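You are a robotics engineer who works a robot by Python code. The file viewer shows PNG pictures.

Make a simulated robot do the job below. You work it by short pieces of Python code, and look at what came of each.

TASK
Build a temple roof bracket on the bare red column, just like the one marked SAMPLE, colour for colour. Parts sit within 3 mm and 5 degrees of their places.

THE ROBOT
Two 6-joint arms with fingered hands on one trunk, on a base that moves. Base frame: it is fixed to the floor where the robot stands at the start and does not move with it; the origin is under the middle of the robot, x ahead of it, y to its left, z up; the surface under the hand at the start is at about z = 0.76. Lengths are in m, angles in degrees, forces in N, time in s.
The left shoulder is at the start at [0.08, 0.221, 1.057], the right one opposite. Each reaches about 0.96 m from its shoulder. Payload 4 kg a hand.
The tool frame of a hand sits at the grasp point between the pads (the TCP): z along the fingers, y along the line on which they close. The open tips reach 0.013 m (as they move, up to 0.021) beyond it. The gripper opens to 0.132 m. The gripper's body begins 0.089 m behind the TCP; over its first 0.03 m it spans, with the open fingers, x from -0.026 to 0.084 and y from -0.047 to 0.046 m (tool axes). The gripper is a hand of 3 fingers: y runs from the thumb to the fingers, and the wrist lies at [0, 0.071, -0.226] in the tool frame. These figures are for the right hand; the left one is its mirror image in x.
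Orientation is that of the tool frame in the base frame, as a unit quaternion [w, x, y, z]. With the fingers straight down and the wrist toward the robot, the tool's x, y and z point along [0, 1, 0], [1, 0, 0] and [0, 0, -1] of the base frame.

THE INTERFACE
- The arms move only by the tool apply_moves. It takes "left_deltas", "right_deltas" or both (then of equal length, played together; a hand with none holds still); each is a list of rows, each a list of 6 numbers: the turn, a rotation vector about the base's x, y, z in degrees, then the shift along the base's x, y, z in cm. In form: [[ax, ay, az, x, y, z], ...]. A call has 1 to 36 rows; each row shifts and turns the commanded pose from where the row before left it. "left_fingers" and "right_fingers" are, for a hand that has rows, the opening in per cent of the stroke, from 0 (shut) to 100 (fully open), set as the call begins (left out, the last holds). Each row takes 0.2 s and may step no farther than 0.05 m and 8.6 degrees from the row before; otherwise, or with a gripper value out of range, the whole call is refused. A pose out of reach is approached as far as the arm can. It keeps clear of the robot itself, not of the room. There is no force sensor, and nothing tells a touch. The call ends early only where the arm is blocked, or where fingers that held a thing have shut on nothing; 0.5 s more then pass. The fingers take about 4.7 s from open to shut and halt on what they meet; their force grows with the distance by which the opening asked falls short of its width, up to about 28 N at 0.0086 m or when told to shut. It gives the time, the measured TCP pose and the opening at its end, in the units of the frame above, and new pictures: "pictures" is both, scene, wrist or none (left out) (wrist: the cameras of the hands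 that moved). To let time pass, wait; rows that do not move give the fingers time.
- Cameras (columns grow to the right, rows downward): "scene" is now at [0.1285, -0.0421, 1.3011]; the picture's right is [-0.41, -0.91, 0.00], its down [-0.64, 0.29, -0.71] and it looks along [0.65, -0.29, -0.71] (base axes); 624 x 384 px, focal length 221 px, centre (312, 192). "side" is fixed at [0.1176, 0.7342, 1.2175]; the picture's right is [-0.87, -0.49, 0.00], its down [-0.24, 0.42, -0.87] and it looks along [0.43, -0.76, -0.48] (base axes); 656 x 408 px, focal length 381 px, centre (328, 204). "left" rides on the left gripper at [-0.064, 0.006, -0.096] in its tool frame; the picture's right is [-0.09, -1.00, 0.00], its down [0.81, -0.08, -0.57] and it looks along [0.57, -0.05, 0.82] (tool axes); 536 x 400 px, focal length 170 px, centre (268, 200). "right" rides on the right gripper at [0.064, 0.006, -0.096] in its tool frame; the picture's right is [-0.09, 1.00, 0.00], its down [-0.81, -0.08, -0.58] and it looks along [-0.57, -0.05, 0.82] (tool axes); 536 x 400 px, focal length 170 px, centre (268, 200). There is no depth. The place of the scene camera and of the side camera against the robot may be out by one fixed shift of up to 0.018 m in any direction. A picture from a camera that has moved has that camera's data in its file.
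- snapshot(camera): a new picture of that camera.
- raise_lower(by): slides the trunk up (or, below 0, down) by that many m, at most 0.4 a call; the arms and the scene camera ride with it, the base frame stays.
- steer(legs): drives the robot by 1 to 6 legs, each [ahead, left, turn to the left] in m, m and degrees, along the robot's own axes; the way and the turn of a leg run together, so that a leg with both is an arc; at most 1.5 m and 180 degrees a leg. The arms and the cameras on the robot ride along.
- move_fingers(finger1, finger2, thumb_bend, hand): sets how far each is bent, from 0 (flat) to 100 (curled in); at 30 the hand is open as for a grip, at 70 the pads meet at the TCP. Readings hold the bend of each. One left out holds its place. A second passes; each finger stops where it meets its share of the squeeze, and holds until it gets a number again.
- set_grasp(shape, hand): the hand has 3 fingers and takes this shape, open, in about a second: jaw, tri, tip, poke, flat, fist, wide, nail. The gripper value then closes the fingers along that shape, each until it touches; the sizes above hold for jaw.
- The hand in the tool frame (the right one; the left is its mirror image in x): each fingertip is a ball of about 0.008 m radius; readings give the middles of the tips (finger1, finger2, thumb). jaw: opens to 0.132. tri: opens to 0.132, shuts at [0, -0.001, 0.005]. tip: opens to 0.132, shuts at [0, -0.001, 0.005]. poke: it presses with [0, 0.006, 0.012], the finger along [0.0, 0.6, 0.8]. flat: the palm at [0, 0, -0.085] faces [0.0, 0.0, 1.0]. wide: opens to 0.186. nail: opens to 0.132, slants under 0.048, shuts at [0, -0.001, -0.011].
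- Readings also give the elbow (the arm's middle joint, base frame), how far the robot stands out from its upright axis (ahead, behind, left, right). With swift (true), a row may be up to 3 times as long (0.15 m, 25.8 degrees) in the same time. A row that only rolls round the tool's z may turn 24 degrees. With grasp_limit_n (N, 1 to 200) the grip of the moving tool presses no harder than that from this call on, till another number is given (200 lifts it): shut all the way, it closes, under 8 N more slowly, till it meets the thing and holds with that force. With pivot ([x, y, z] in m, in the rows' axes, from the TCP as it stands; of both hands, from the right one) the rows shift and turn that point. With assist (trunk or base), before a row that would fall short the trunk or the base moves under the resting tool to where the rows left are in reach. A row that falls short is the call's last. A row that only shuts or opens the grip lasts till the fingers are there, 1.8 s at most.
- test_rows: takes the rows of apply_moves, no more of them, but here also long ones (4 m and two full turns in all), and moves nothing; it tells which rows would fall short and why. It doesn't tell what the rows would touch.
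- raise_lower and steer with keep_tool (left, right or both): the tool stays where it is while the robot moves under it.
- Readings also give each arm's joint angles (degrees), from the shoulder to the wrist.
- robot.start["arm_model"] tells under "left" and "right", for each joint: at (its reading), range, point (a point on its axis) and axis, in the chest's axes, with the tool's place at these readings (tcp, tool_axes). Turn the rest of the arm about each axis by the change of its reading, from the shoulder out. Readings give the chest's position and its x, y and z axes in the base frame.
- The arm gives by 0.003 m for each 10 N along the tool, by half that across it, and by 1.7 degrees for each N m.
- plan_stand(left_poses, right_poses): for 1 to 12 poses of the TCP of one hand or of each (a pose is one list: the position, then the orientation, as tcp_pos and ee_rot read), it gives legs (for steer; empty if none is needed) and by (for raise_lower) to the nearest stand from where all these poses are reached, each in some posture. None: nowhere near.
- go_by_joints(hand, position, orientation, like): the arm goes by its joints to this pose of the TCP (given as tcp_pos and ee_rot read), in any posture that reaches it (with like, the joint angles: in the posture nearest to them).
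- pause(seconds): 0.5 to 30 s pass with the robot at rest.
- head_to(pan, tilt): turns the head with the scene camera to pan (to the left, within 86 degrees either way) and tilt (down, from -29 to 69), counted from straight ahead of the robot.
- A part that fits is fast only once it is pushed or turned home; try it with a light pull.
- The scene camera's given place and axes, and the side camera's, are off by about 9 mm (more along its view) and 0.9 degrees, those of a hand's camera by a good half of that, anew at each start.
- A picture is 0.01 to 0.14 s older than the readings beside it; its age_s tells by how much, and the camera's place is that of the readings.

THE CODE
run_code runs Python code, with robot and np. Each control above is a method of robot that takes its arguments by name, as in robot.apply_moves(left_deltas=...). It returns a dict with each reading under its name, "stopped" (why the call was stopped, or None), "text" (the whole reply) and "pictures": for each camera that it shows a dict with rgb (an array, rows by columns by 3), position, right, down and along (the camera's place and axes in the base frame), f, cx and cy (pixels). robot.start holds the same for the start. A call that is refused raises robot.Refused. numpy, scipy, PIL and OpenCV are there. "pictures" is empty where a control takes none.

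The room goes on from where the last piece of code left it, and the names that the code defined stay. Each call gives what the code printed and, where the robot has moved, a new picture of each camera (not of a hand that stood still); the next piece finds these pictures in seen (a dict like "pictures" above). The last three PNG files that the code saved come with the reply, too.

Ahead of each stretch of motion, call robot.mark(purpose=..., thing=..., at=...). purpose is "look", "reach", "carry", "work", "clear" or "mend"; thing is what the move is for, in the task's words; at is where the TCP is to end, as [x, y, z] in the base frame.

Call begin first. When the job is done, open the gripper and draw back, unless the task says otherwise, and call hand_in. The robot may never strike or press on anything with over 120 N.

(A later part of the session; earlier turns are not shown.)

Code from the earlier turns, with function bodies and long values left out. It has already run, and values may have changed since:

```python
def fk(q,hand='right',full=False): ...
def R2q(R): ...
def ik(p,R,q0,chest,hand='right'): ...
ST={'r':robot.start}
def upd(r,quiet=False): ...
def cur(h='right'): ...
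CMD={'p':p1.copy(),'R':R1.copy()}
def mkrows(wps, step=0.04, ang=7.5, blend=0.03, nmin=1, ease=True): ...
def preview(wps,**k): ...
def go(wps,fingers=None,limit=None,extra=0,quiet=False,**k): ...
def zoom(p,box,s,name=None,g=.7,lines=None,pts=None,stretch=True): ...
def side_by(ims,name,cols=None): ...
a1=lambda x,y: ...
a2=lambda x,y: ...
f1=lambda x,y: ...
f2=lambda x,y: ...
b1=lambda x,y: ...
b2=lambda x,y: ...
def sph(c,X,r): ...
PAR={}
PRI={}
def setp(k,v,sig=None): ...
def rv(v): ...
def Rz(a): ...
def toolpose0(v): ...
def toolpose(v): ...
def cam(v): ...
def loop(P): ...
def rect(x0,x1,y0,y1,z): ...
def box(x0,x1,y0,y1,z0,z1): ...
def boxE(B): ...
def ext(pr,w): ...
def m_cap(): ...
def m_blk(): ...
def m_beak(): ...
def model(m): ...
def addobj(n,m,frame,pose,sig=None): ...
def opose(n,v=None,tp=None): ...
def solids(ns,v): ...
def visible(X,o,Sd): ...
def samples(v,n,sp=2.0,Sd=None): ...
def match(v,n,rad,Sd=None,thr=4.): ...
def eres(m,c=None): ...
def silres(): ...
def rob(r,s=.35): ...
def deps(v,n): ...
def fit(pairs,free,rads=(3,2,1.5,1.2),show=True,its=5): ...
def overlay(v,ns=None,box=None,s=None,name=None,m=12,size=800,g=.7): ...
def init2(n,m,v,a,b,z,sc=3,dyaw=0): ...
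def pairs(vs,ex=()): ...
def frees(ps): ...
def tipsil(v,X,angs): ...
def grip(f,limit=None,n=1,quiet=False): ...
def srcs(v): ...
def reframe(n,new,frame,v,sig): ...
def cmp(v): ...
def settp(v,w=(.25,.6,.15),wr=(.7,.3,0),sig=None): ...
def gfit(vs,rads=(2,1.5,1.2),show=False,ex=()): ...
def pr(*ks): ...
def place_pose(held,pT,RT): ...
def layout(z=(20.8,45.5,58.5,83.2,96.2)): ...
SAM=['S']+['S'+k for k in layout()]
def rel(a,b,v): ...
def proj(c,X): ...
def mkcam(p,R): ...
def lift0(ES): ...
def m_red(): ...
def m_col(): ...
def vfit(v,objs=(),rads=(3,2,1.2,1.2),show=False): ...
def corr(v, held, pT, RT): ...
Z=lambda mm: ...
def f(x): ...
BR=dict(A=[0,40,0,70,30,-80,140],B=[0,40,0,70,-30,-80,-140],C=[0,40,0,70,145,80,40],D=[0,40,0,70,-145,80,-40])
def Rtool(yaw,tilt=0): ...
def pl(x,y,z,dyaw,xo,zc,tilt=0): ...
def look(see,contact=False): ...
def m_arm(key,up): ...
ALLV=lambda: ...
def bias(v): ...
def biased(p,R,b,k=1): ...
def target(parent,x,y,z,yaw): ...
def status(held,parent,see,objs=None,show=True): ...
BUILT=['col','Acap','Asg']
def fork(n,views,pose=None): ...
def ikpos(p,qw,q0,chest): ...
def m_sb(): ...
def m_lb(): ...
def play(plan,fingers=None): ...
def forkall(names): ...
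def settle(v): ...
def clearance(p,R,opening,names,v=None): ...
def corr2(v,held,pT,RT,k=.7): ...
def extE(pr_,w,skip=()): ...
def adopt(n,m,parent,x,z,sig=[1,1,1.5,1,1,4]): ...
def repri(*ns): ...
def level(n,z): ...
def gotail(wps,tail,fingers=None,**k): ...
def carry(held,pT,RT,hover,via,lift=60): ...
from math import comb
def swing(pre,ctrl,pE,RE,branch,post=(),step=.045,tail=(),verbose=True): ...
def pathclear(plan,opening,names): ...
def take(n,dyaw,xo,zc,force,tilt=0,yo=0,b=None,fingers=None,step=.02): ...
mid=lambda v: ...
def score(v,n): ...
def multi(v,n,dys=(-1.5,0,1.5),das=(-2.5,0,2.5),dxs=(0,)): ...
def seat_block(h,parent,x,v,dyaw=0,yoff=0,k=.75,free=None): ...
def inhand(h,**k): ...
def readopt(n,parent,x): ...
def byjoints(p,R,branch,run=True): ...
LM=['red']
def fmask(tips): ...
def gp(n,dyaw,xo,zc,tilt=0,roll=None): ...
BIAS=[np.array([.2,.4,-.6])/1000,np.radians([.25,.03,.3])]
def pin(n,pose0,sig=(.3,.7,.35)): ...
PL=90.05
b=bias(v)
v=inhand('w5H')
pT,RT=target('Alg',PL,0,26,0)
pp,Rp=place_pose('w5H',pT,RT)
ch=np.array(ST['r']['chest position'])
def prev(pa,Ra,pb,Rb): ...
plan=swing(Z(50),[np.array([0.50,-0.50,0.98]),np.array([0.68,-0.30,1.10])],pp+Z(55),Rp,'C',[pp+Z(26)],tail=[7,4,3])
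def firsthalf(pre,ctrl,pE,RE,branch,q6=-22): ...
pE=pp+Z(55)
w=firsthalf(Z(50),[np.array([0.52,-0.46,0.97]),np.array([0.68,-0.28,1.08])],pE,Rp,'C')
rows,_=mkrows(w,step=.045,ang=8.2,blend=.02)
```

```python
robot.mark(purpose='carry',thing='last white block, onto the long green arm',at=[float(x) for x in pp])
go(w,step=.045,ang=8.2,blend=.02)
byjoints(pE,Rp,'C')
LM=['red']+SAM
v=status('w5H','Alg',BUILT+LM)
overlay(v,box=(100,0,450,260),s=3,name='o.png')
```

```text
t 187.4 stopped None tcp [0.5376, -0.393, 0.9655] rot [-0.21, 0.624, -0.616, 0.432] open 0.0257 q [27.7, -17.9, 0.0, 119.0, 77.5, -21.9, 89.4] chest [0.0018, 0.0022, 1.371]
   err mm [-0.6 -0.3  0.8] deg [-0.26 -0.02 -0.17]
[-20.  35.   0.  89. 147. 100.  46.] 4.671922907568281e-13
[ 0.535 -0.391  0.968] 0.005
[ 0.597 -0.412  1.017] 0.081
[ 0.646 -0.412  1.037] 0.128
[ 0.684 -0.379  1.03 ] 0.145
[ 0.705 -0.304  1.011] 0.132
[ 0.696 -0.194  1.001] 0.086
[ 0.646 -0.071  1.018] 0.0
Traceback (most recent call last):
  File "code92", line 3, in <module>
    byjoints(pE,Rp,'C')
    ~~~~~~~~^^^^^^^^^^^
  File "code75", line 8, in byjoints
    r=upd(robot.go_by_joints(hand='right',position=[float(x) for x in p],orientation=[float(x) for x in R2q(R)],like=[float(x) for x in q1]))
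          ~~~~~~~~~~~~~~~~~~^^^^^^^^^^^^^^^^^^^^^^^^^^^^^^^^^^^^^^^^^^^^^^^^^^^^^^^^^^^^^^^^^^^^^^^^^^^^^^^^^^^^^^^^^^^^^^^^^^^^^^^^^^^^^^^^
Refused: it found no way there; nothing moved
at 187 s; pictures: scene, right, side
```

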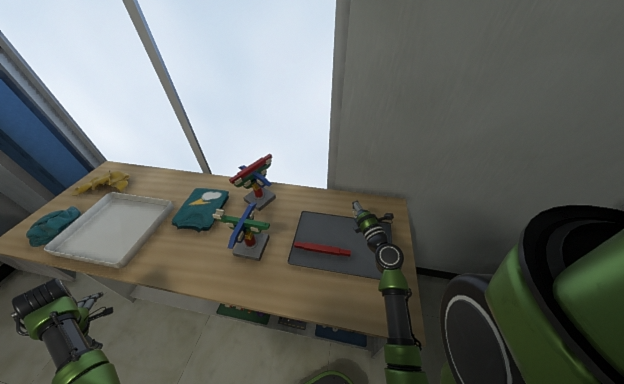

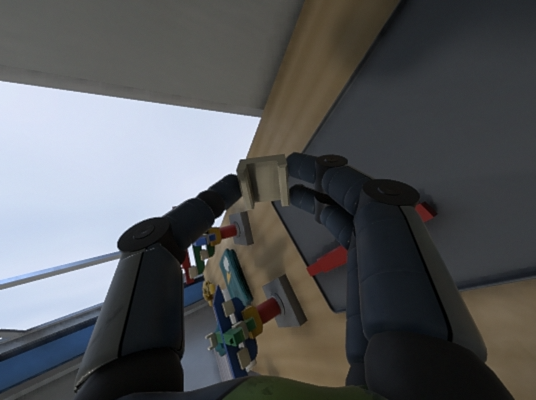

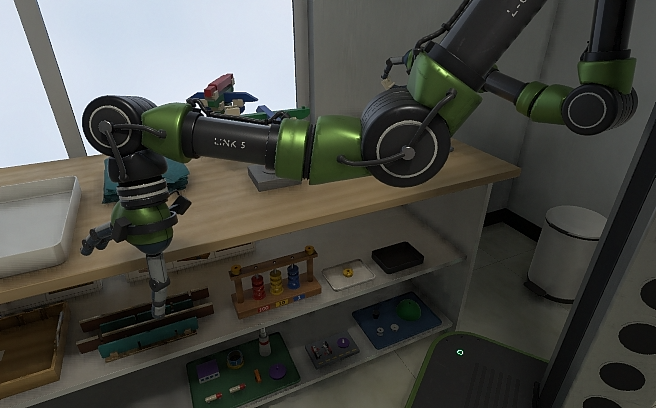

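```python
B0=[BIAS[0].copy(),BIAS[1].copy()]
q0=np.array(ST['r']['right_joint angles']);c=np.array(ST['r']['chest position'])
print(ST['r']['text'])
v=look(['w5H']);multi(v,'w5H');overlay(v,box=(190,120,370,260),s=5,name='o.png')
BIAS[0]=np.zeros(3);BIAS[1]=np.zeros(3)
plan=swing(np.array([.001,.001,.001]),[np.array([0.66,-0.33,1.04])],pp+Z(55),Rp,'C',[pp+Z(26)],tail=[7,4,3])
print(pathclear(plan,.03,BUILT+SAM+['red']));print(np.round(plan[0],1))
```

```text
t: 187.4
left_tcp_pos: [0.5978, 0.5049, 0.8279]
left_ee_rot: [0.104, 0.686, 0.685, 0.223]
left_opening: 0.132
left_shape: jaw
left_bend: [30.0, 30.0, 30.0]
left_fingertips: [[-0.012, 0.0739, 0.0054], [0.0118, 0.0744, 0.0056], [-0.0005, -0.075, 0.004]]
left_joint angles: [27.1, 25.1, 0.0, 73.0, -14.3, -105.5, -26.7]
left_elbow: [0.2525, 0.3073, 1.0483]
right_tcp_pos: [0.5376, -0.393, 0.9655]
right_ee_rot: [-0.21, 0.624, -0.616, 0.432]
right_opening: 0.0257
right_shape: jaw
right_bend: [62.0, 62.0, 62.0]
right_fingertips: [[0.0121, 0.0216, 0.005], [-0.0115, 0.0213, 0.0046], [0.0001, -0.0231, 0.0032]]
right_joint angles: [27.7, -17.9, 0.0, 119.0, 77.5, -21.9, 89.4]
right_elbow: [0.0105, -0.1817, 1.0017]
right joints allow a turn about the tool's z of: [10.0, -330.0]
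trunk travel left (down, up): [-0.624, 0.216]
robot x, y, heading: [0.0036, -0.0004, 0.1]
stands out: [0.679, 0.29, 0.532, 0.447]
chest position: [0.0018, 0.0022, 1.371]
chest axes: [[1.0, 0.0, -0.0019], [0.0, 1.0, -0.0005], [0.0019, 0.0005, 1.0]]
head pan, tilt: [-24.3, 44.7]
view 77
w5H scores [84, 84, 84, 68, 67, 52, 49, 49, 49, 46] [  0.38   0.67 -18.93   0.84   0.22   1.26]
ends [ 27. -17.   0. 118.  77. -22.  90.] 0.0 [-20.  35.   0.  89. 147. 100.  46.] 0.0
[ 0.539 -0.392  0.966] [ 27. -17.   0. 118.  77. -22.  90.] 0.0 x [-0.13 -0.95  0.28] z [ 0.8  -0.27 -0.54] elbow [ 0.01 -0.18  1.  ] wrist [ 0.32 -0.34  1.03]
[ 0.576 -0.366  0.988] [ 16. -15.   0. 116.  89.  -2.  83.] 0.0 x [-0.27 -0.95  0.15] z [ 0.83 -0.31 -0.47] elbow [ 0.02 -0.2   1.  ] wrist [ 0.35 -0.3   1.03]
[ 0.605 -0.329  1.005] [  4. -10.   0. 115. 100.  19.  75.] 0.0 x [-0.38 -0.92  0.  ] z [ 0.81 -0.34 -0.48] elbow [ 0.05 -0.22  1.  ] wrist [ 0.39 -0.24  1.05]
[ 0.626 -0.281  1.016] [ -6.  -3.   0. 115. 112.  39.  68.] 0.0 x [-0.48 -0.87 -0.14] z [ 0.75 -0.32 -0.58] elbow [ 0.1  -0.22  0.99] wrist [ 0.42 -0.18  1.09]
[ 0.641 -0.222  1.022] [-13.   6.   0. 114. 124.  59.  60.] 0.0 x [-0.56 -0.79 -0.23] z [ 0.64 -0.23 -0.73] elbow [ 0.15 -0.2   1.  ] wrist [ 0.46 -0.13  1.14]
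[ 0.647 -0.152  1.023] [-17.  18.   0. 109. 135.  79.  53.] 0.0 x [-0.62 -0.75 -0.21] z [ 0.42 -0.09 -0.9 ] elbow [ 0.22 -0.17  1.03] wrist [ 0.51 -0.08  1.2 ]
[ 0.646 -0.071  1.018] [-20.  35.   0.  89. 147. 100.  46.] 0.0 x [-0.62 -0.78  0.01] z [-0.02  0.01 -1.  ] elbow [ 0.31 -0.13  1.09] wrist [ 0.6  -0.03  1.24]
18 ang 7.64 every row is in reach
right fingertips at the last pose, as now bent (base frame): [[0.622, -0.067, 0.971], [0.636, -0.048, 0.971], [0.664, -0.085, 0.971]]
[99, 99, 99, 99, 99, 99, 99, 99, 99, 99, 99, 99, 99, 99, 99, 99, 99, 99, 99, 99, 99, 99, 99, 99, 99, 99, 99, 99, 99, 99, 99, 99, 99, 19.9, 18.4, 16.9]
[[ 1.1 -2.  -1.5  1.   0.6  0.6]
 [ 3.1 -3.8 -3.6  1.9  1.4  1.2]
 [ 5.1 -3.  -4.7  2.2  2.3  1.3]
 [ 6.2 -0.7 -4.4  1.8  2.7  1. ]
 [ 6.4  1.3 -3.6  1.3  2.9  0.7]
 [ 6.2  3.  -2.7  1.   3.   0.5]
 [ 5.8  4.3 -1.8  0.7  3.   0.3]
 [ 5.1  5.3 -0.9  0.5  3.   0.2]
 [ 4.3  6.1 -0.2  0.3  2.9  0. ]
 [ 3.3  6.6  0.5  0.2  2.8 -0. ]
 [ 2.4  7.   0.9  0.   2.5 -0.1]
 [ 1.5  7.2  1.2 -0.   2.3 -0.1]
 [ 0.8  7.3  1.2 -0.1  2.  -0.1]
 [ 0.1  4.   0.6 -0.   1.  -1.2]
 [ 0.   0.   0.   0.   0.  -1.8]
 [ 0.   0.   0.   0.   0.  -0.7]
 [ 0.   0.   0.   0.   0.  -0.4]
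 [ 0.   0.   0.   0.   0.  -0.3]]
at 187 s; pictures: scene, side, o.png
```

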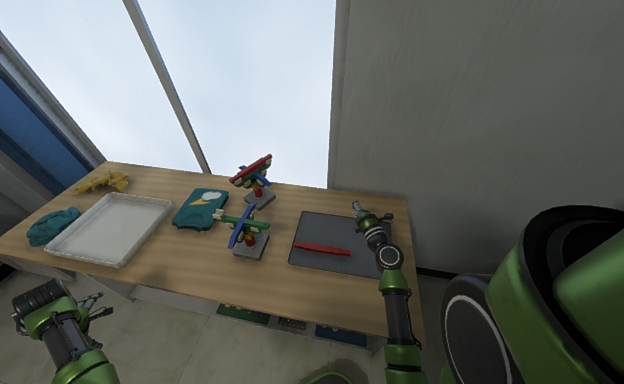

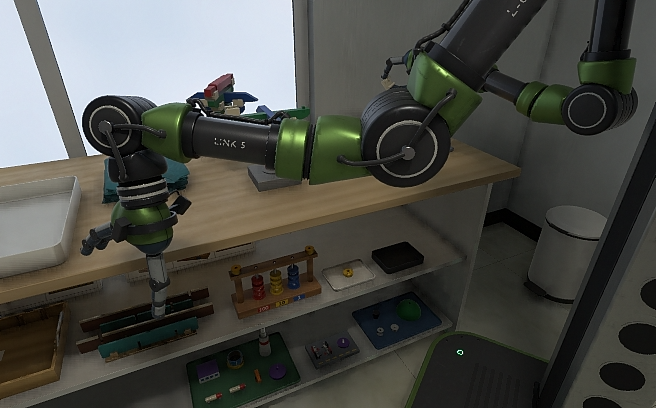

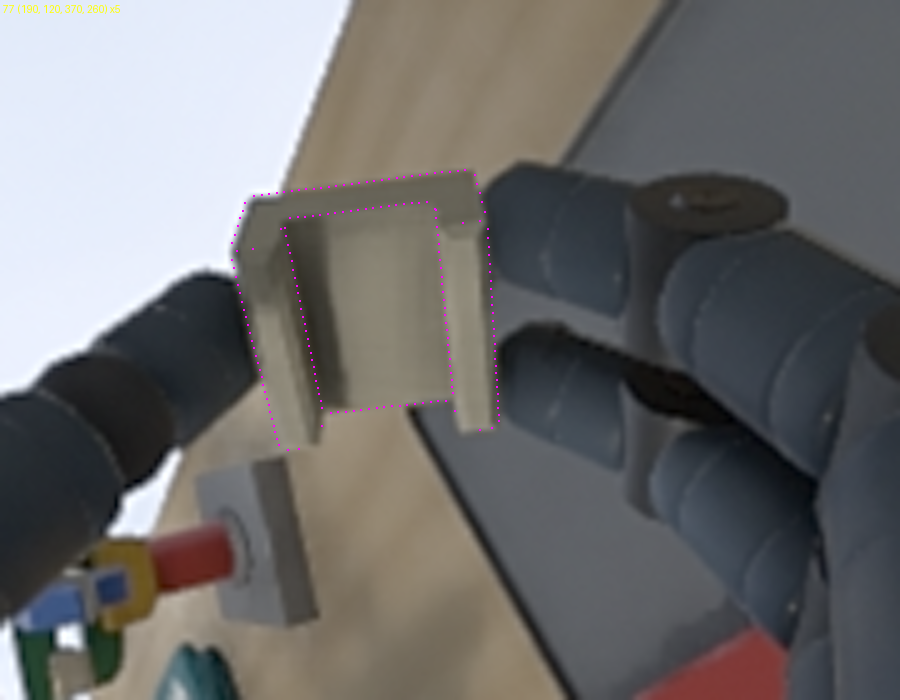

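```python
qb,_=ik(pE,Rp,BR['C'],c);B=np.array([CMD['p'],[0.66,-0.33,1.06],pE+Z(10)]);q=q0.copy();cand=[]
for s in np.linspace(0,1,13)[1:]:
    p=(1-s)**2*B[0]+2*s*(1-s)*B[1]+s*s*B[2];q,e=ikpos(p,(q0+(qb-q0)*s)[4:],q,c);cand.append((s,p,fk(q)[1],q.copy()))
done=None
for i in (9,7,5,4):
    s,p,R,q=cand[i]
    try:
        r=upd(robot.go_by_joints(hand='right',position=[float(x) for x in p],orientation=[float(x) for x in R2q(R)],like=[float(x) for x in q]))
        done=i;break
    except robot.Refused as e: print(i,np.round(p,3),np.round(q),e)
if done is not None:
    if r['stopped']: CMD['p'],CMD['R']=cur();raise RuntimeError(r['text'])
    CMD['p'],CMD['R']=p.copy(),R.copy()
    gotail([(x[1],x[2]) for x in cand[done+1:-1]]+[(pp+Z(55),Rp),(pp+Z(30),Rp)],[7,4,3],step=.04,blend=.03)
    LM=['red']+SAM
    v=status('w5H','Alg',BUILT+LM)
    overlay(v,box=(100,0,450,260),s=3,name='o.png')
```

```text
9 [ 0.647 -0.152  1.035] [-17.  18.   0. 111. 135.  79.  53.] it found no way there; nothing moved
7 [ 0.64  -0.222  1.035] [-13.   6.   0. 116. 124.  59.  60.] it found no way there; nothing moved
5 [ 0.626 -0.281  1.028] [ -6.  -3.   0. 117. 112.  39.  68.] it found no way there; nothing moved
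4 [ 0.616 -0.306  1.022] [ -1.  -7.   0. 117. 106.  29.  71.] it found no way there; nothing moved
at 187 s; pictures: scene, side
```

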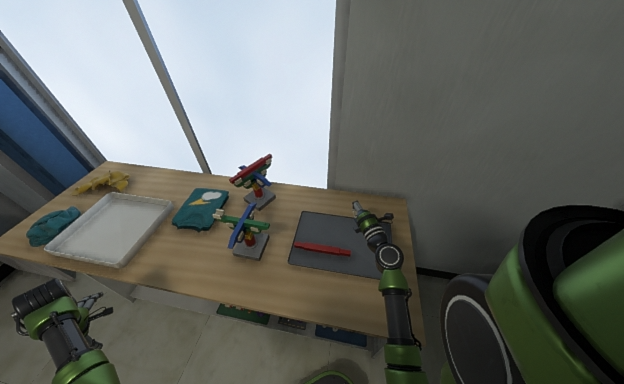

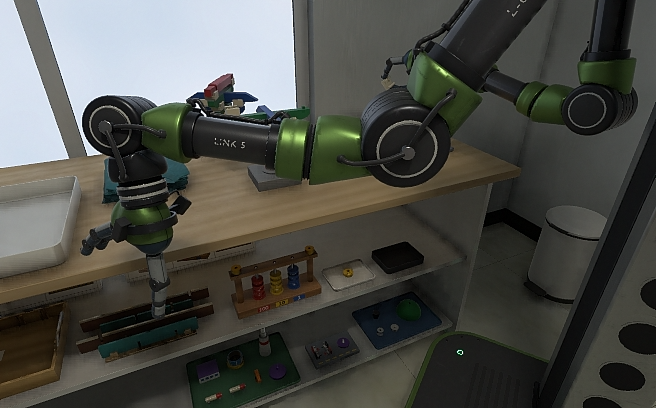

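```python
plan=swing(np.array([.001,.001,.001]),[np.array([0.68,-0.33,1.04])],pp+Z(55),Rp,'C',[pp+Z(28)],tail=[7,4,3],verbose=False)
print(min(pathclear(plan,.03,BUILT+SAM+['red'])))
play(plan)
LM=['red']+SAM
v=status('w5H','Alg',BUILT+LM)
overlay(v,box=(100,0,450,260),s=3,name='o.png')
```

```text
ends [ 27. -17.   0. 118.  77. -22.  90.] 0.0 [-20.  35.   0.  89. 147. 100.  46.] 0.0
18 ang 7.62 every row is in reach
right fingertips at the last pose, as now bent (base frame): [[0.622, -0.067, 0.973], [0.636, -0.048, 0.973], [0.664, -0.085, 0.973]]
18.9
t 192.4 stopped None tcp [0.6463, -0.0698, 0.9773] rot [-0.008, -0.434, 0.901, 0.008] open 0.0267 q [-20.6, 31.8, 0.0, 87.3, 147.1, 95.8, 48.7] chest [0.0037, 0.0006, 1.3717]
   err [-0.1  1.2  0.4] [ 0.13  0.04 -0.13]
view 78
rel [89.83 -1.13 40.21 -0.75 -1.08  0.31] inhand [  0.73  -0.11 -18.69   0.57  -0.69   2.02] bias [ 0.2 -1.  -0.4] [-0.06 -0.15  0.23]
at 192 s; pictures: scene, right, side, o.png
```

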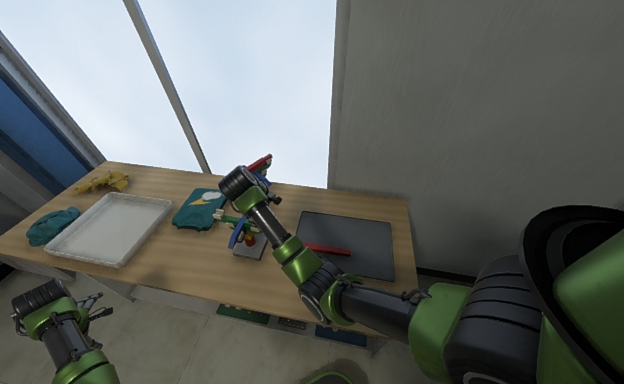

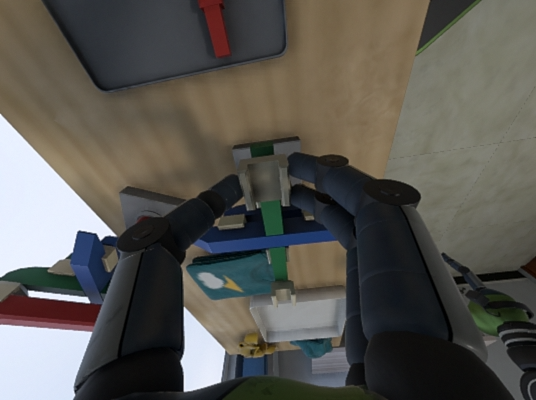

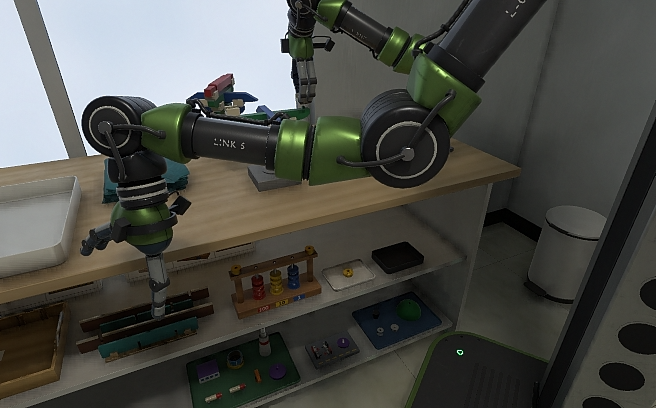

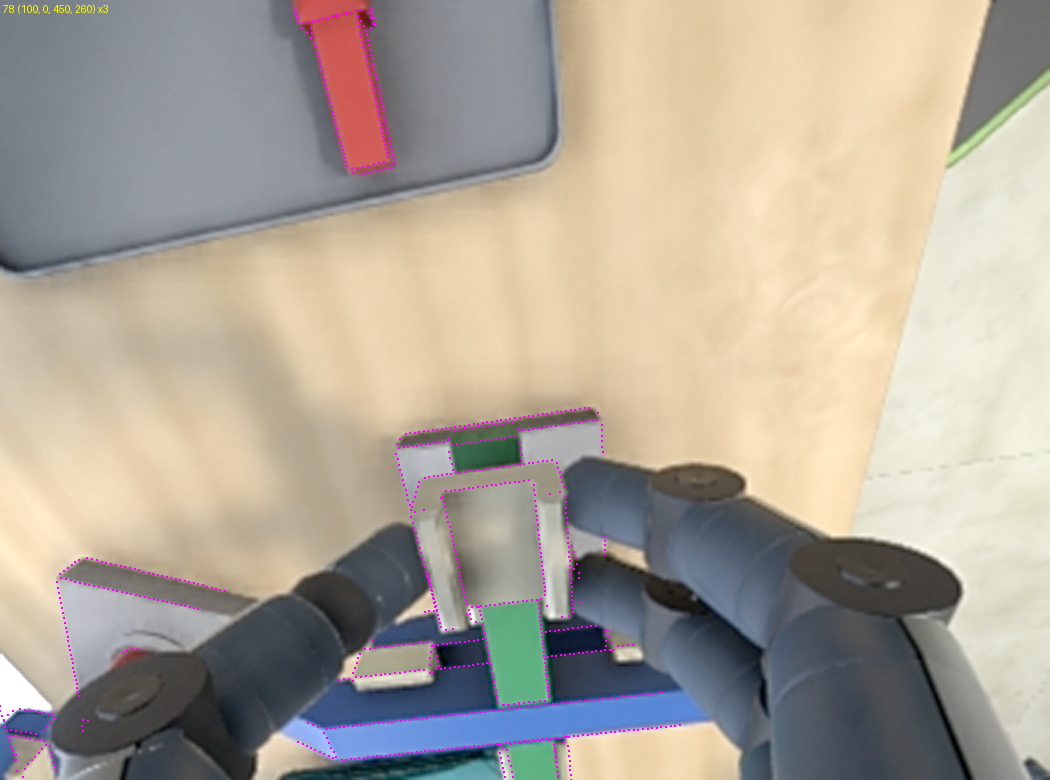

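```python
multi(v,'w5H',dys=(-.7,0,.7),das=(-1,0,1),dxs=(-.7,0,.7));vfit(v,['w5H','Alg','Alb','Ab6'],rads=(1.5,1.2,1.2));pr('Alg','Alb','Ab6','w5H');print(rel('w5H','Alg',v),bias(v))
overlay(v,box=(215,125,325,245),s=8,name='o.png')
```

```text
w5H scores [71, 71, 71, 71, 71, 71, 71, 71, 71, 71, 71, 71, 71, 71, 71, 71, 71, 71, 71, 70, 69, 69, 69, 69, 69, 68, 63, 62] [  0.74  -0.11 -18.68   0.62  -0.71   2.03]
Alg [-0.39 -0.71 62.05  0.04 -0.04 -0.3 ]
Alb [-0.32 -0.31 62.05  0.04 -0.03 89.79]
Ab6 [-90.39  -0.44  88.28   0.01   0.18  -1.07]
w5H [  0.73  -0.13 -18.7    0.52  -0.69   2.06]
[90.01 -0.95 39.87 -0.74 -1.13  0.46] (array([ 0.0003, -0.0009, -0.0001]), array([-0.001 , -0.0015,  0.0041]))
at 192 s; pictures: o.png
```

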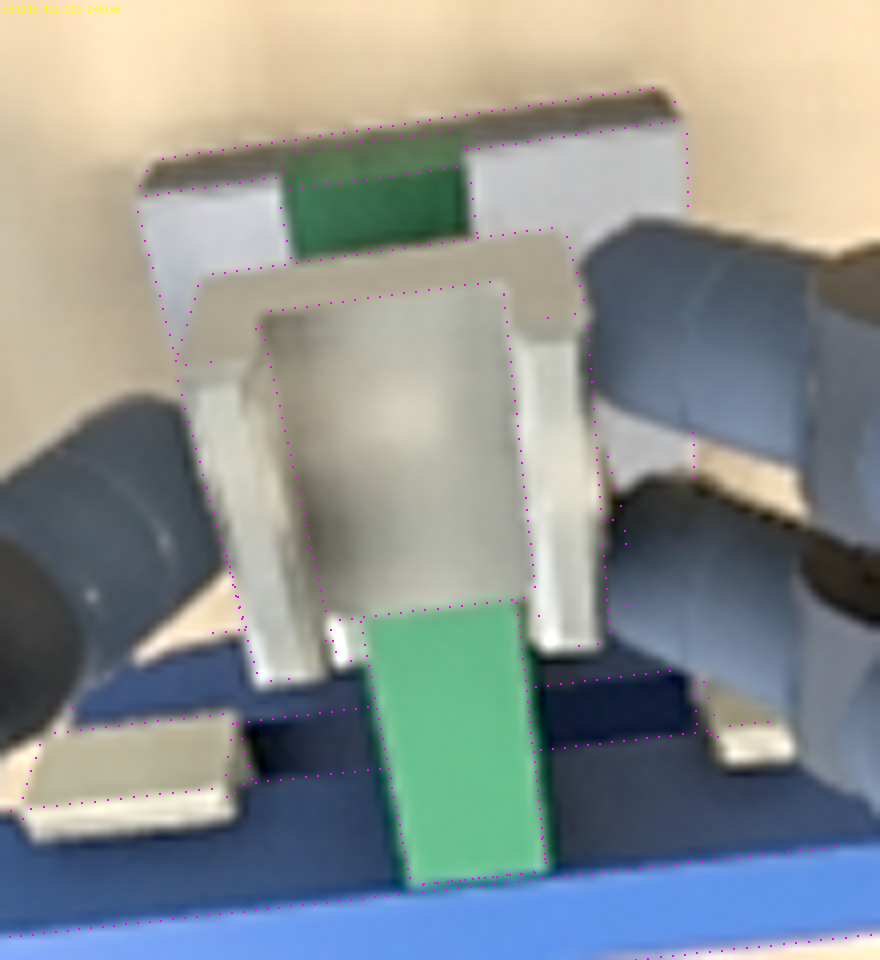

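```python
PRI[('o','w5H')][0][:]=PAR[('o','w5H')]
BIAS[0]=np.array([0.0002,-0.0005,-0.0002])
v=seat_block('w5H','Alg',PL,v)
overlay(v,box=(215,125,325,245),s=8,name='o.png')
```

```text
view 79
rel [90.86  0.31 33.52  0.37 -0.07 -0.28] inhand [  0.77  -0.   -18.7    0.81  -0.77   1.8 ] bias [ 0.6 -0.2  0.3] [ 0.02 -0.    0.27]
view 80
rel [90.68  0.2  27.74 -1.49 -0.47  0.11] inhand [  0.89   0.7  -18.89  -0.5   -1.03   1.88] bias [ 0.8  0.4 -0.6] [ 0.12 -0.27  0.01]
Alg [-0.07 -0.45 61.97  0.04 -0.03 -0.07]
at 195 s; pictures: scene, right, side, o.png
```

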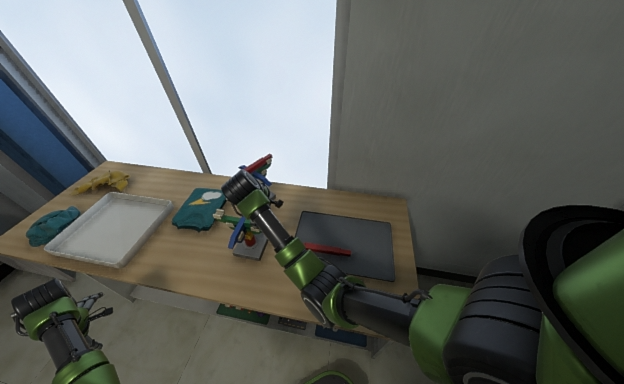

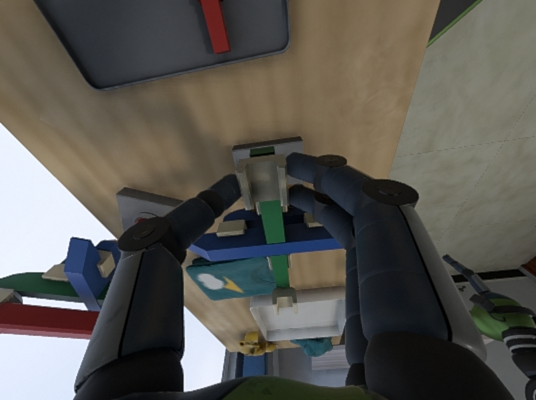

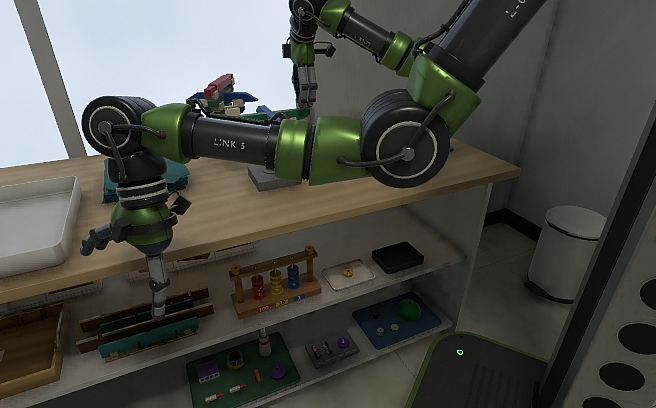

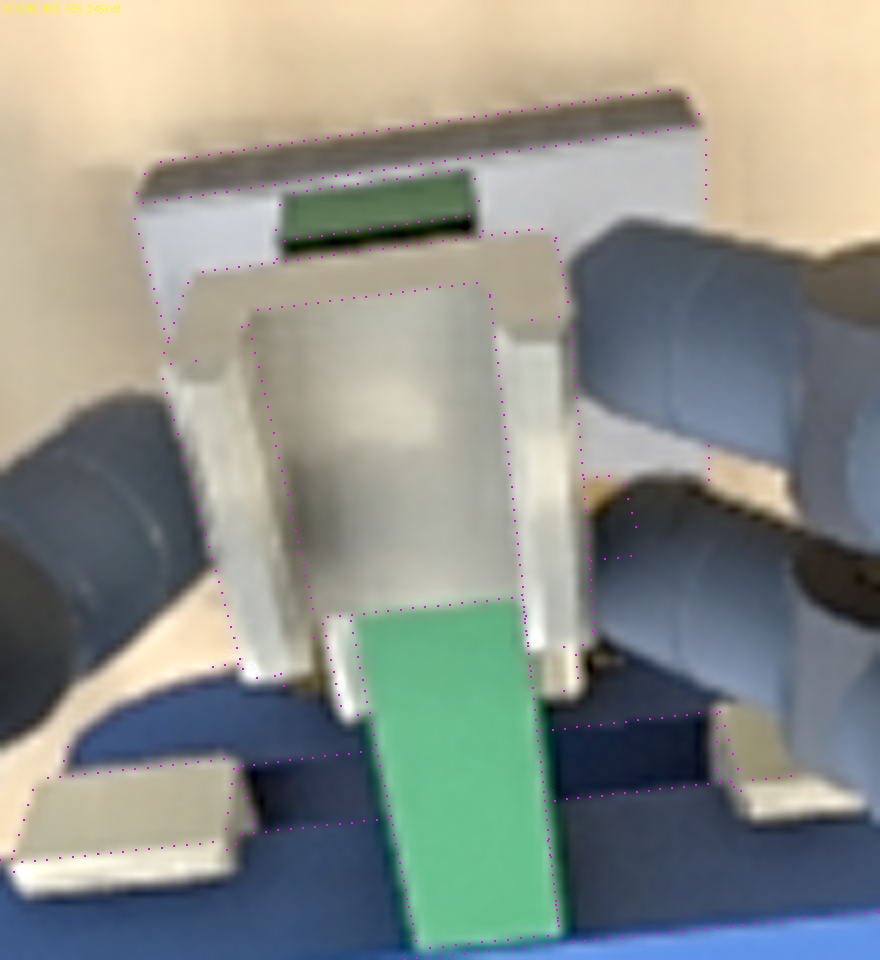

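```python
robot.mark(purpose='clear',thing='last white block',at=[float(x) for x in CMD['p']+Z(45)])
grip(33)
adopt('Ab5','blk','Alg',PL,26)
v=look(BUILT+LM);vfit(v,['Ab5','Ab6','Alg']);print(rel('Ab5','Alg',v),rel('Ab6','Alg',v));pr('Alg','Ab5','Ab6')
overlay(v,box=(200,125,340,315),s=5,name='o.png')
```

```text
t 196.1 stopped None tcp [0.6462, -0.0719, 0.9644] rot [0.0, -0.433, 0.901, 0.01] open 0.0429 q [-20.3, 30.4, 0.0, 87.4, 147.5, 93.8, 49.9] chest [0.0036, 0.0006, 1.3717]
   tips [[0.0116, 0.0298, 0.0059], [-0.0117, 0.0304, 0.0047], [-0.0003, -0.0308, 0.0048]] [57.0, 57.0, 57.0]
view 81
[90.59  0.15 26.12 -0.16  0.16  0.16] [-90.3   -0.41  26.38   0.09   0.22   0.14]
Alg [-0.07 -0.54 61.99  0.04 -0.06 -0.1 ]
Ab5 [90.49 -0.57 88.21 -0.12  0.1   0.06]
Ab6 [-90.41  -0.8   88.27   0.13   0.15   0.04]
at 196 s; pictures: scene, right, side, o.png
```

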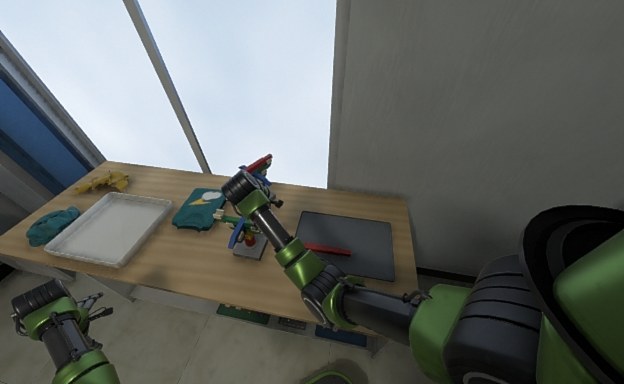

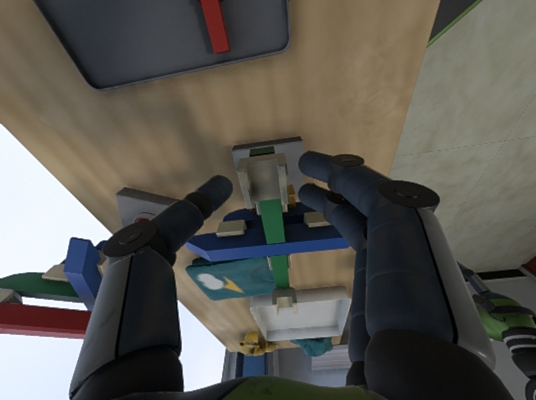

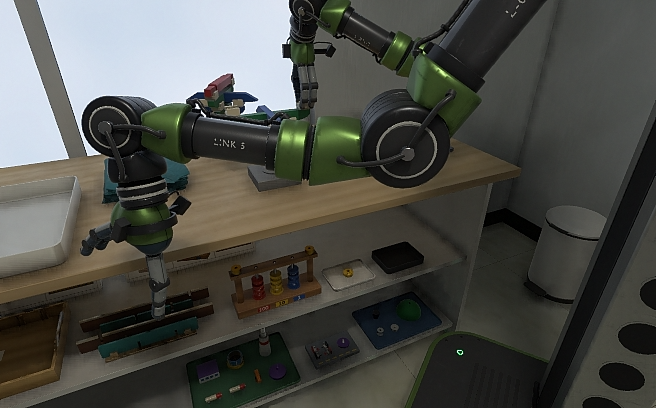

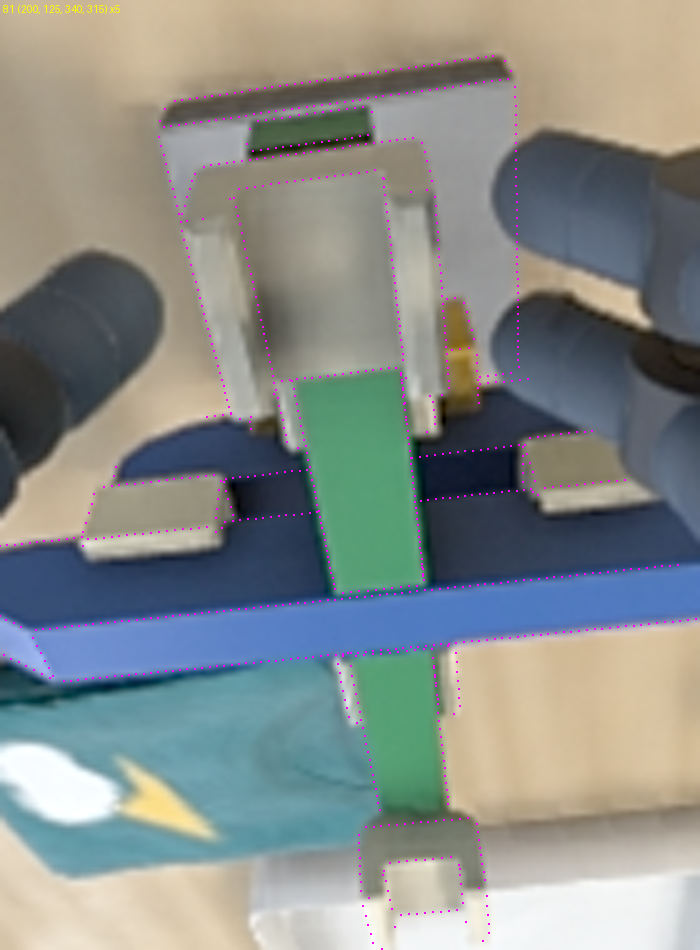

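```python
repri('Ab5','Ab6','Alg')
pg,Rg=gp('red',0,0,15)
robot.mark(purpose='reach',thing='red beam',at=[float(x) for x in pg])
p0=CMD['p'].copy()
pb,Rb=biased(pg,Rg,BIAS)
wps=[(p0+Z(35),None),(p0+np.array([-.04,-.07,.035]),None),(pb+Z(110),Rb),(pb+Z(38),Rb)]
rows,poses=mkrows(wps,step=.04,blend=.02)
print([clearance(p,R,.043,BUILT) for p,R in poses][:6])
go(wps,step=.04,blend=.02)
v=look(['red']+BUILT+SAM);vfit(v,['red']);pr('red');print(bias(v))
overlay(v,box=(130,0,420,360),s=3,name='o.png')
```

```text
[{'Ab5': np.float64(5.8)}, {'Ab5': np.float64(19.1)}, {}, {}, {}, {}]
t 198.9 stopped None tcp [0.5544, -0.2634, 0.8224] rot [0.001, -0.459, 0.888, 0.001] open 0.043 q [0.5, 5.6, 0.0, 98.8, 157.4, 71.3, 35.8] chest [0.0035, -0.0, 1.371]
   err mm [-2.1  0.1  0.4] deg [ 0.15 -0.05 -0.03]
view 82
red [ 556.44 -262.87    0.      0.     -0.   -125.24]
(array([ 0.0017,  0.0003, -0.0007]), array([-0.0023, -0.0016, -0.0005]))
at 199 s; pictures: scene, right, side, o.png
```

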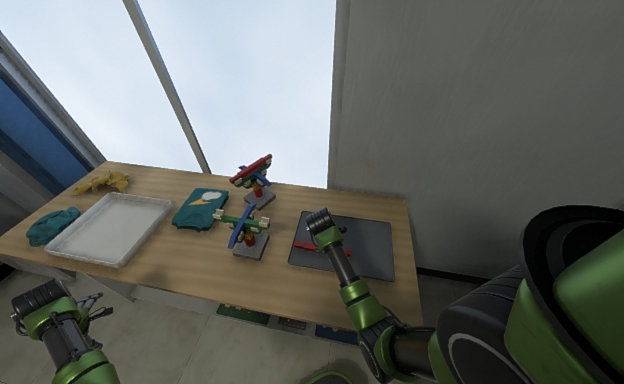

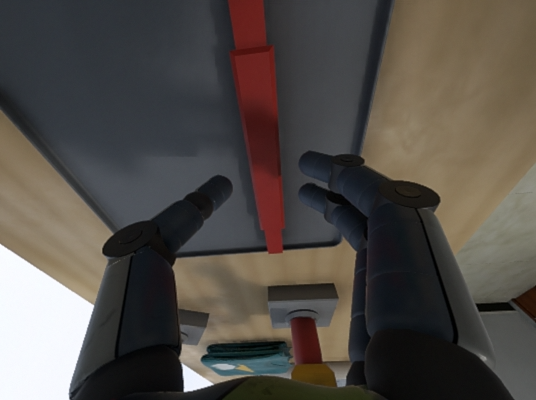

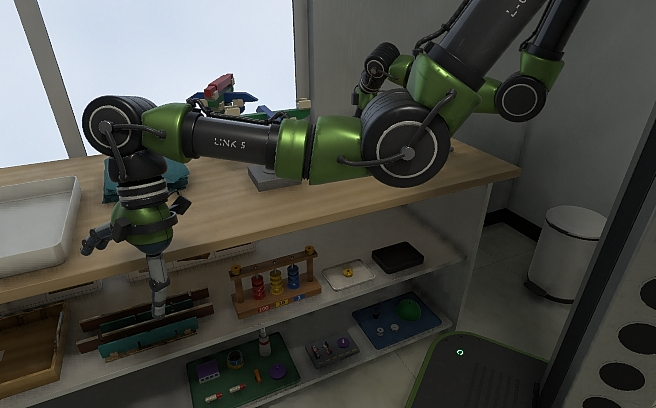

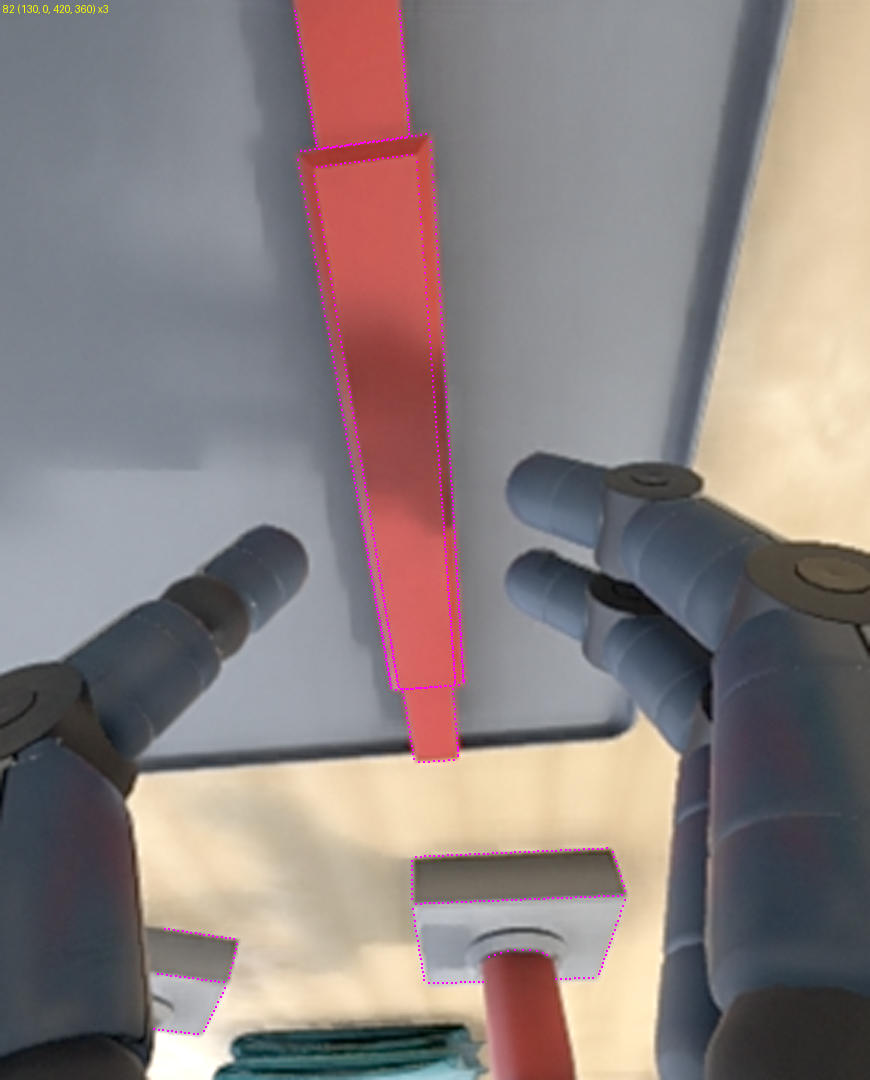

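```python
b=bias(v);b=[(b[0]+BIAS[0])/2,b[1]/2]
v=take('red',0,0,13,10,b=b,step=.015)
v=inhand('redH',das=(-1.5,0,1.5));pr('redH')
overlay(v,box=(170,0,370,300),s=3,name='o.png')
```

```text
t 200.4 stopped None tcp [0.5582, -0.2644, 0.7828] rot [0.0, -0.459, 0.888, 0.0] open 0.043 q [0.5, 5.5, 0.0, 92.2, 156.3, 65.1, 38.5] chest [0.0036, -0.0, 1.371]
   err mm [ 1.1 -1.6  1. ] deg [ 0.07  0.05 -0.08]
view 83
{'red': 7.0}
redH [ -0.48  -1.42 -18.26   0.17   0.01   0.02]
t 201.9 stopped None tcp [0.5582, -0.2645, 0.7825] rot [0.0, -0.459, 0.888, 0.0] open 0.0228 q [0.5, 5.5, 0.0, 92.2, 156.3, 65.1, 38.6] chest [0.0036, -0.0, 1.371]
   tips [[0.0117, 0.0195, 0.005], [-0.0111, 0.0209, 0.0044], [-0.0002, -0.0181, 0.0036]] [63.0, 63.0, 64.0]
view 84
redH scores [405, 405, 405, 234, 116, 105, 103, 103, 97, 95] [ -0.55  -0.75 -17.46   2.4    0.07  -0.21]
redH [ -0.55  -0.75 -17.46   2.4    0.07  -0.21]
at 202 s; pictures: scene, right, side, o.png
```

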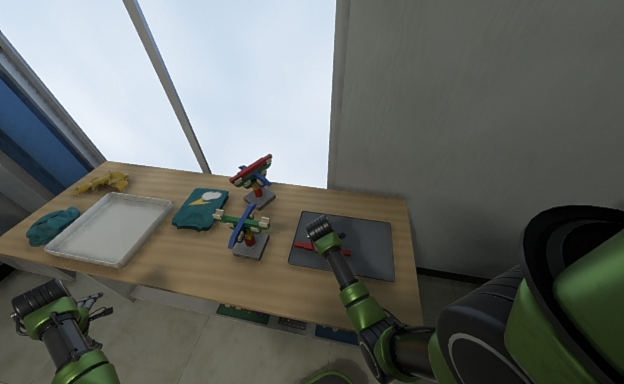

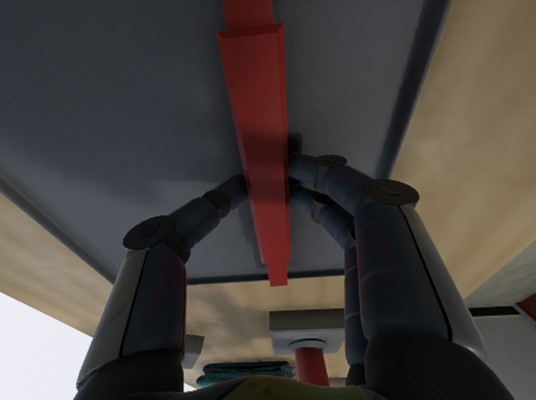

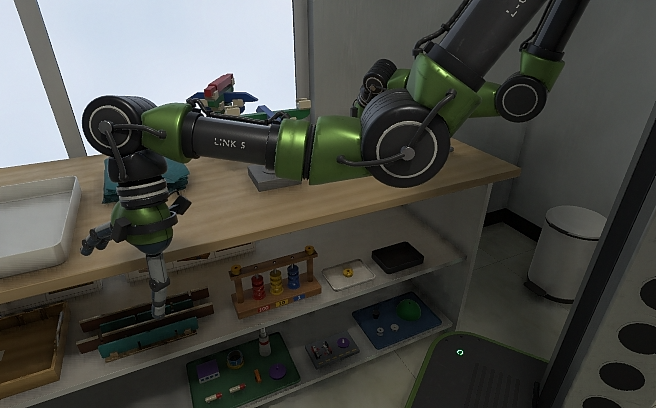

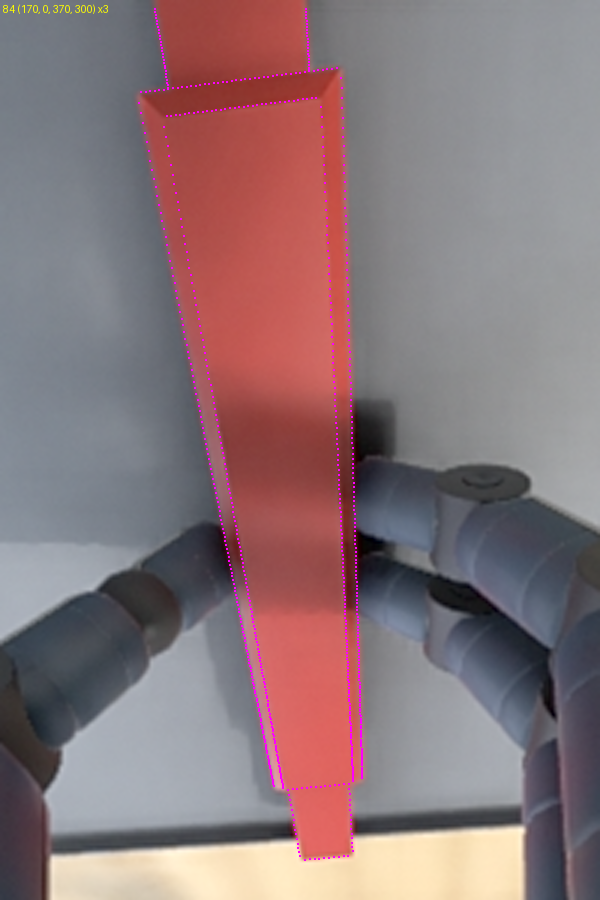

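```python
LM=list(SAM)
def beamtarget():
    a,_=opose('Ab5');b,_=opose('Ab6');d=a-b;p=(a+b)/2;p[2]=opose('col')[0][2]+.102
    return p,Rz(np.degrees(np.arctan2(d[1],d[0])))
pT,RT=beamtarget();pp,Rp=place_pose('redH',pT,RT);print(pT,pp)
BIAS[0]=np.array([.0004,0,-.0004]);BIAS[1]=np.radians([0,-.1,.15])
pb,Rb=biased(pp,Rp,BIAS);p0=CMD['p'].copy()
wps=[(p0+Z(80),None),(np.array([p0[0]+.012,p0[1]+.022,1.025]),Rb),(pb+np.array([-.008,-.014,.047]),Rb),(pb+Z(29),Rb)]
rows,poses=mkrows(wps,step=.042,blend=.035)
ph,Rh=opose('redH',tp=(np.zeros(3),np.eye(3)))
X=np.array([[x,y,0] for x in np.linspace(-118,118,40) for y in(-13,13)])/1000
S_=solids(BUILT,None)
print([round(1000*min((((X@(R@Rh).T+p+R@ph)@eq[:,:3].T+eq[:,3]).max(1)).min() for eq in S_)) for p,R in poses])
robot.mark(purpose='carry',thing='red beam, into the two top blocks',at=[float(x) for x in pp])
gotail(wps,[7,4,3],step=.042,blend=.035)
v=status('redH','Alg',BUILT+LM)
overlay(v,box=(170,0,370,300),s=3,name='o.png')
```

```text
[0.6999 0.0004 0.9584] [ 0.7008 -0.0009  0.9758]
[119, 113, 93, 68, 59, 53, 41, 41, 41, 40, 40, 39, 39, 32, 21]
t 206.0 stopped None tcp [0.7012, -0.0004, 0.99] rot [-0.01, -0.45, 0.893, 0.021] open 0.0228 q [-24.2, 44.5, 0.0, 67.0, 148.0, 90.7, 54.4] chest [0.0042, 0.0009, 1.3711]
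   err [-0.   0.5 -0.4] [ 0.26  0.24 -0.19]
view 85
rel [ 0.18 -0.26 54.3   0.63  0.16  0.01] inhand [ -0.45  -0.12 -17.95   3.2    0.1   -0.32] bias [ 0.9 -0.5 -0.2] [-0.14 -0.17  0.21]
at 206 s; pictures: scene, right, side, o.png
```

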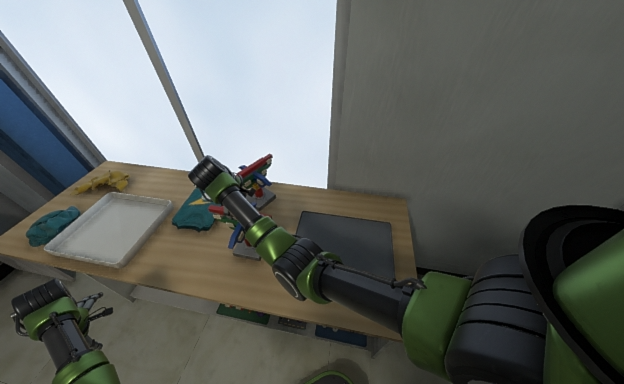

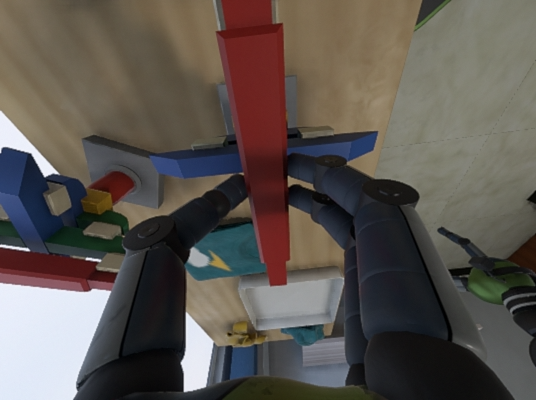

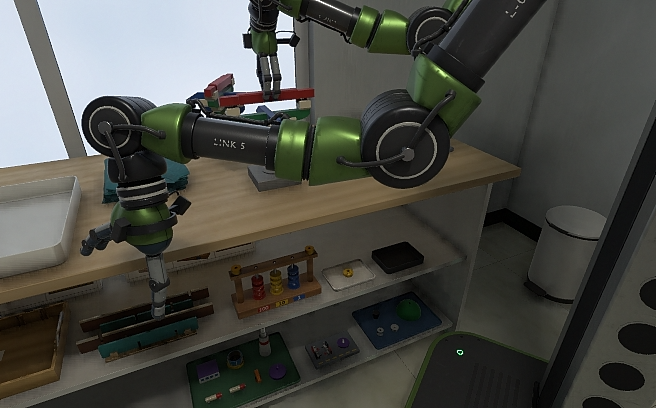

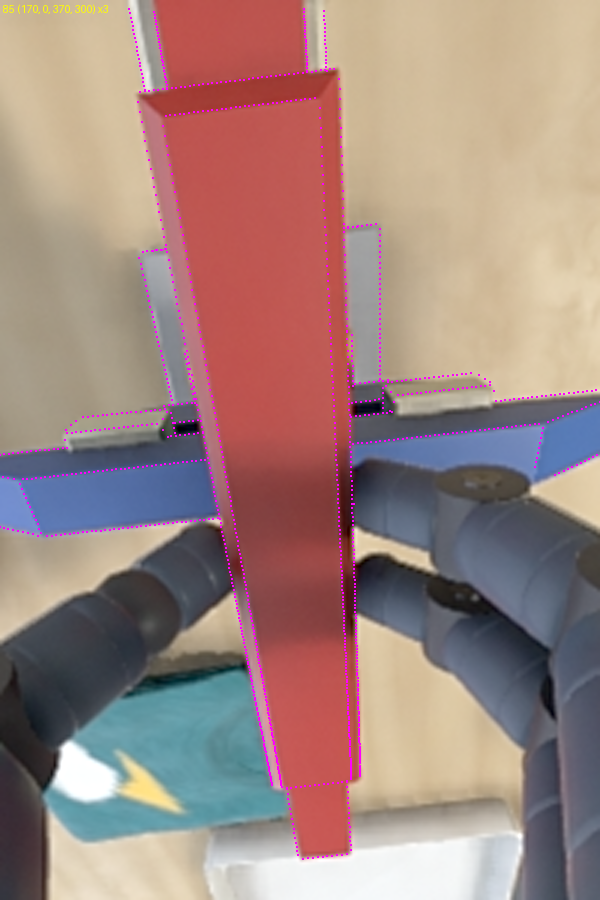

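```python
PRI[('o','redH')][0][:]=PAR[('o','redH')]
pT,RT=beamtarget();pc,Rc=corr2(v,'redH',pT,RT,.75)
go([(pc+Z(8.5),Rc)],step=.003,ang=1.5,blend=0,ease=False,quiet=True)
v=status('redH','Alg',BUILT+LM)
pa,Ra=opose('redH',v);e=RT.T@(pa-pT)*1000;print(e,rel('redH','Ab5',v),rel('redH','Ab6',v))
if abs(e[0])<1.0 and abs(e[1])<1.0:
    pc,Rc=corr(v,'redH',pT,RT);pc=pc-(pc-CMD['p'])*[.25,.25,0]
    go([(pc+Z(min(e[2],8)-.7),Rc),(pc+Z(4.5),Rc)],step=.0022,ang=1.5,blend=0,ease=False,quiet=True)
    v=status('redH','Alg',BUILT+LM,['Alb','Ab5']);pr('Alb','Ab5')
    pa,Ra=opose('redH',v);e=RT.T@(pa-pT)*1000;print(e)
overlay(v,box=(170,0,370,300),s=3,name='o.png')
```

```text
view 86
rel [-0.05  0.6  49.45  0.13  0.02  0.52] inhand [ -0.47  -0.13 -17.87   3.18   0.12  -0.32] bias [ 0.1 -0.1 -1.1] [ 0.01 -0.06 -0.14]
[-0.2203  0.7118  9.4437] [-90.71   0.64  23.08   0.29  -0.14   0.36] [90.16  0.82 23.41  0.03 -0.19  0.38]
view 87
rel [ 1.   -0.36 43.94  0.71 -0.29  0.07] inhand [ -0.44   0.08 -17.75   3.74  -0.13  -0.27] bias [ 1.2  0.1 -0.4] [0.21 0.02 0.02]
Alb [-0.01 -0.61 62.21  0.09 -0.06 89.56]
Ab5 [90.49 -1.14 88.15 -0.12  0.1   0.14]
[ 0.8324 -0.2427  3.9276]
at 208 s; pictures: scene, right, side, o.png
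```

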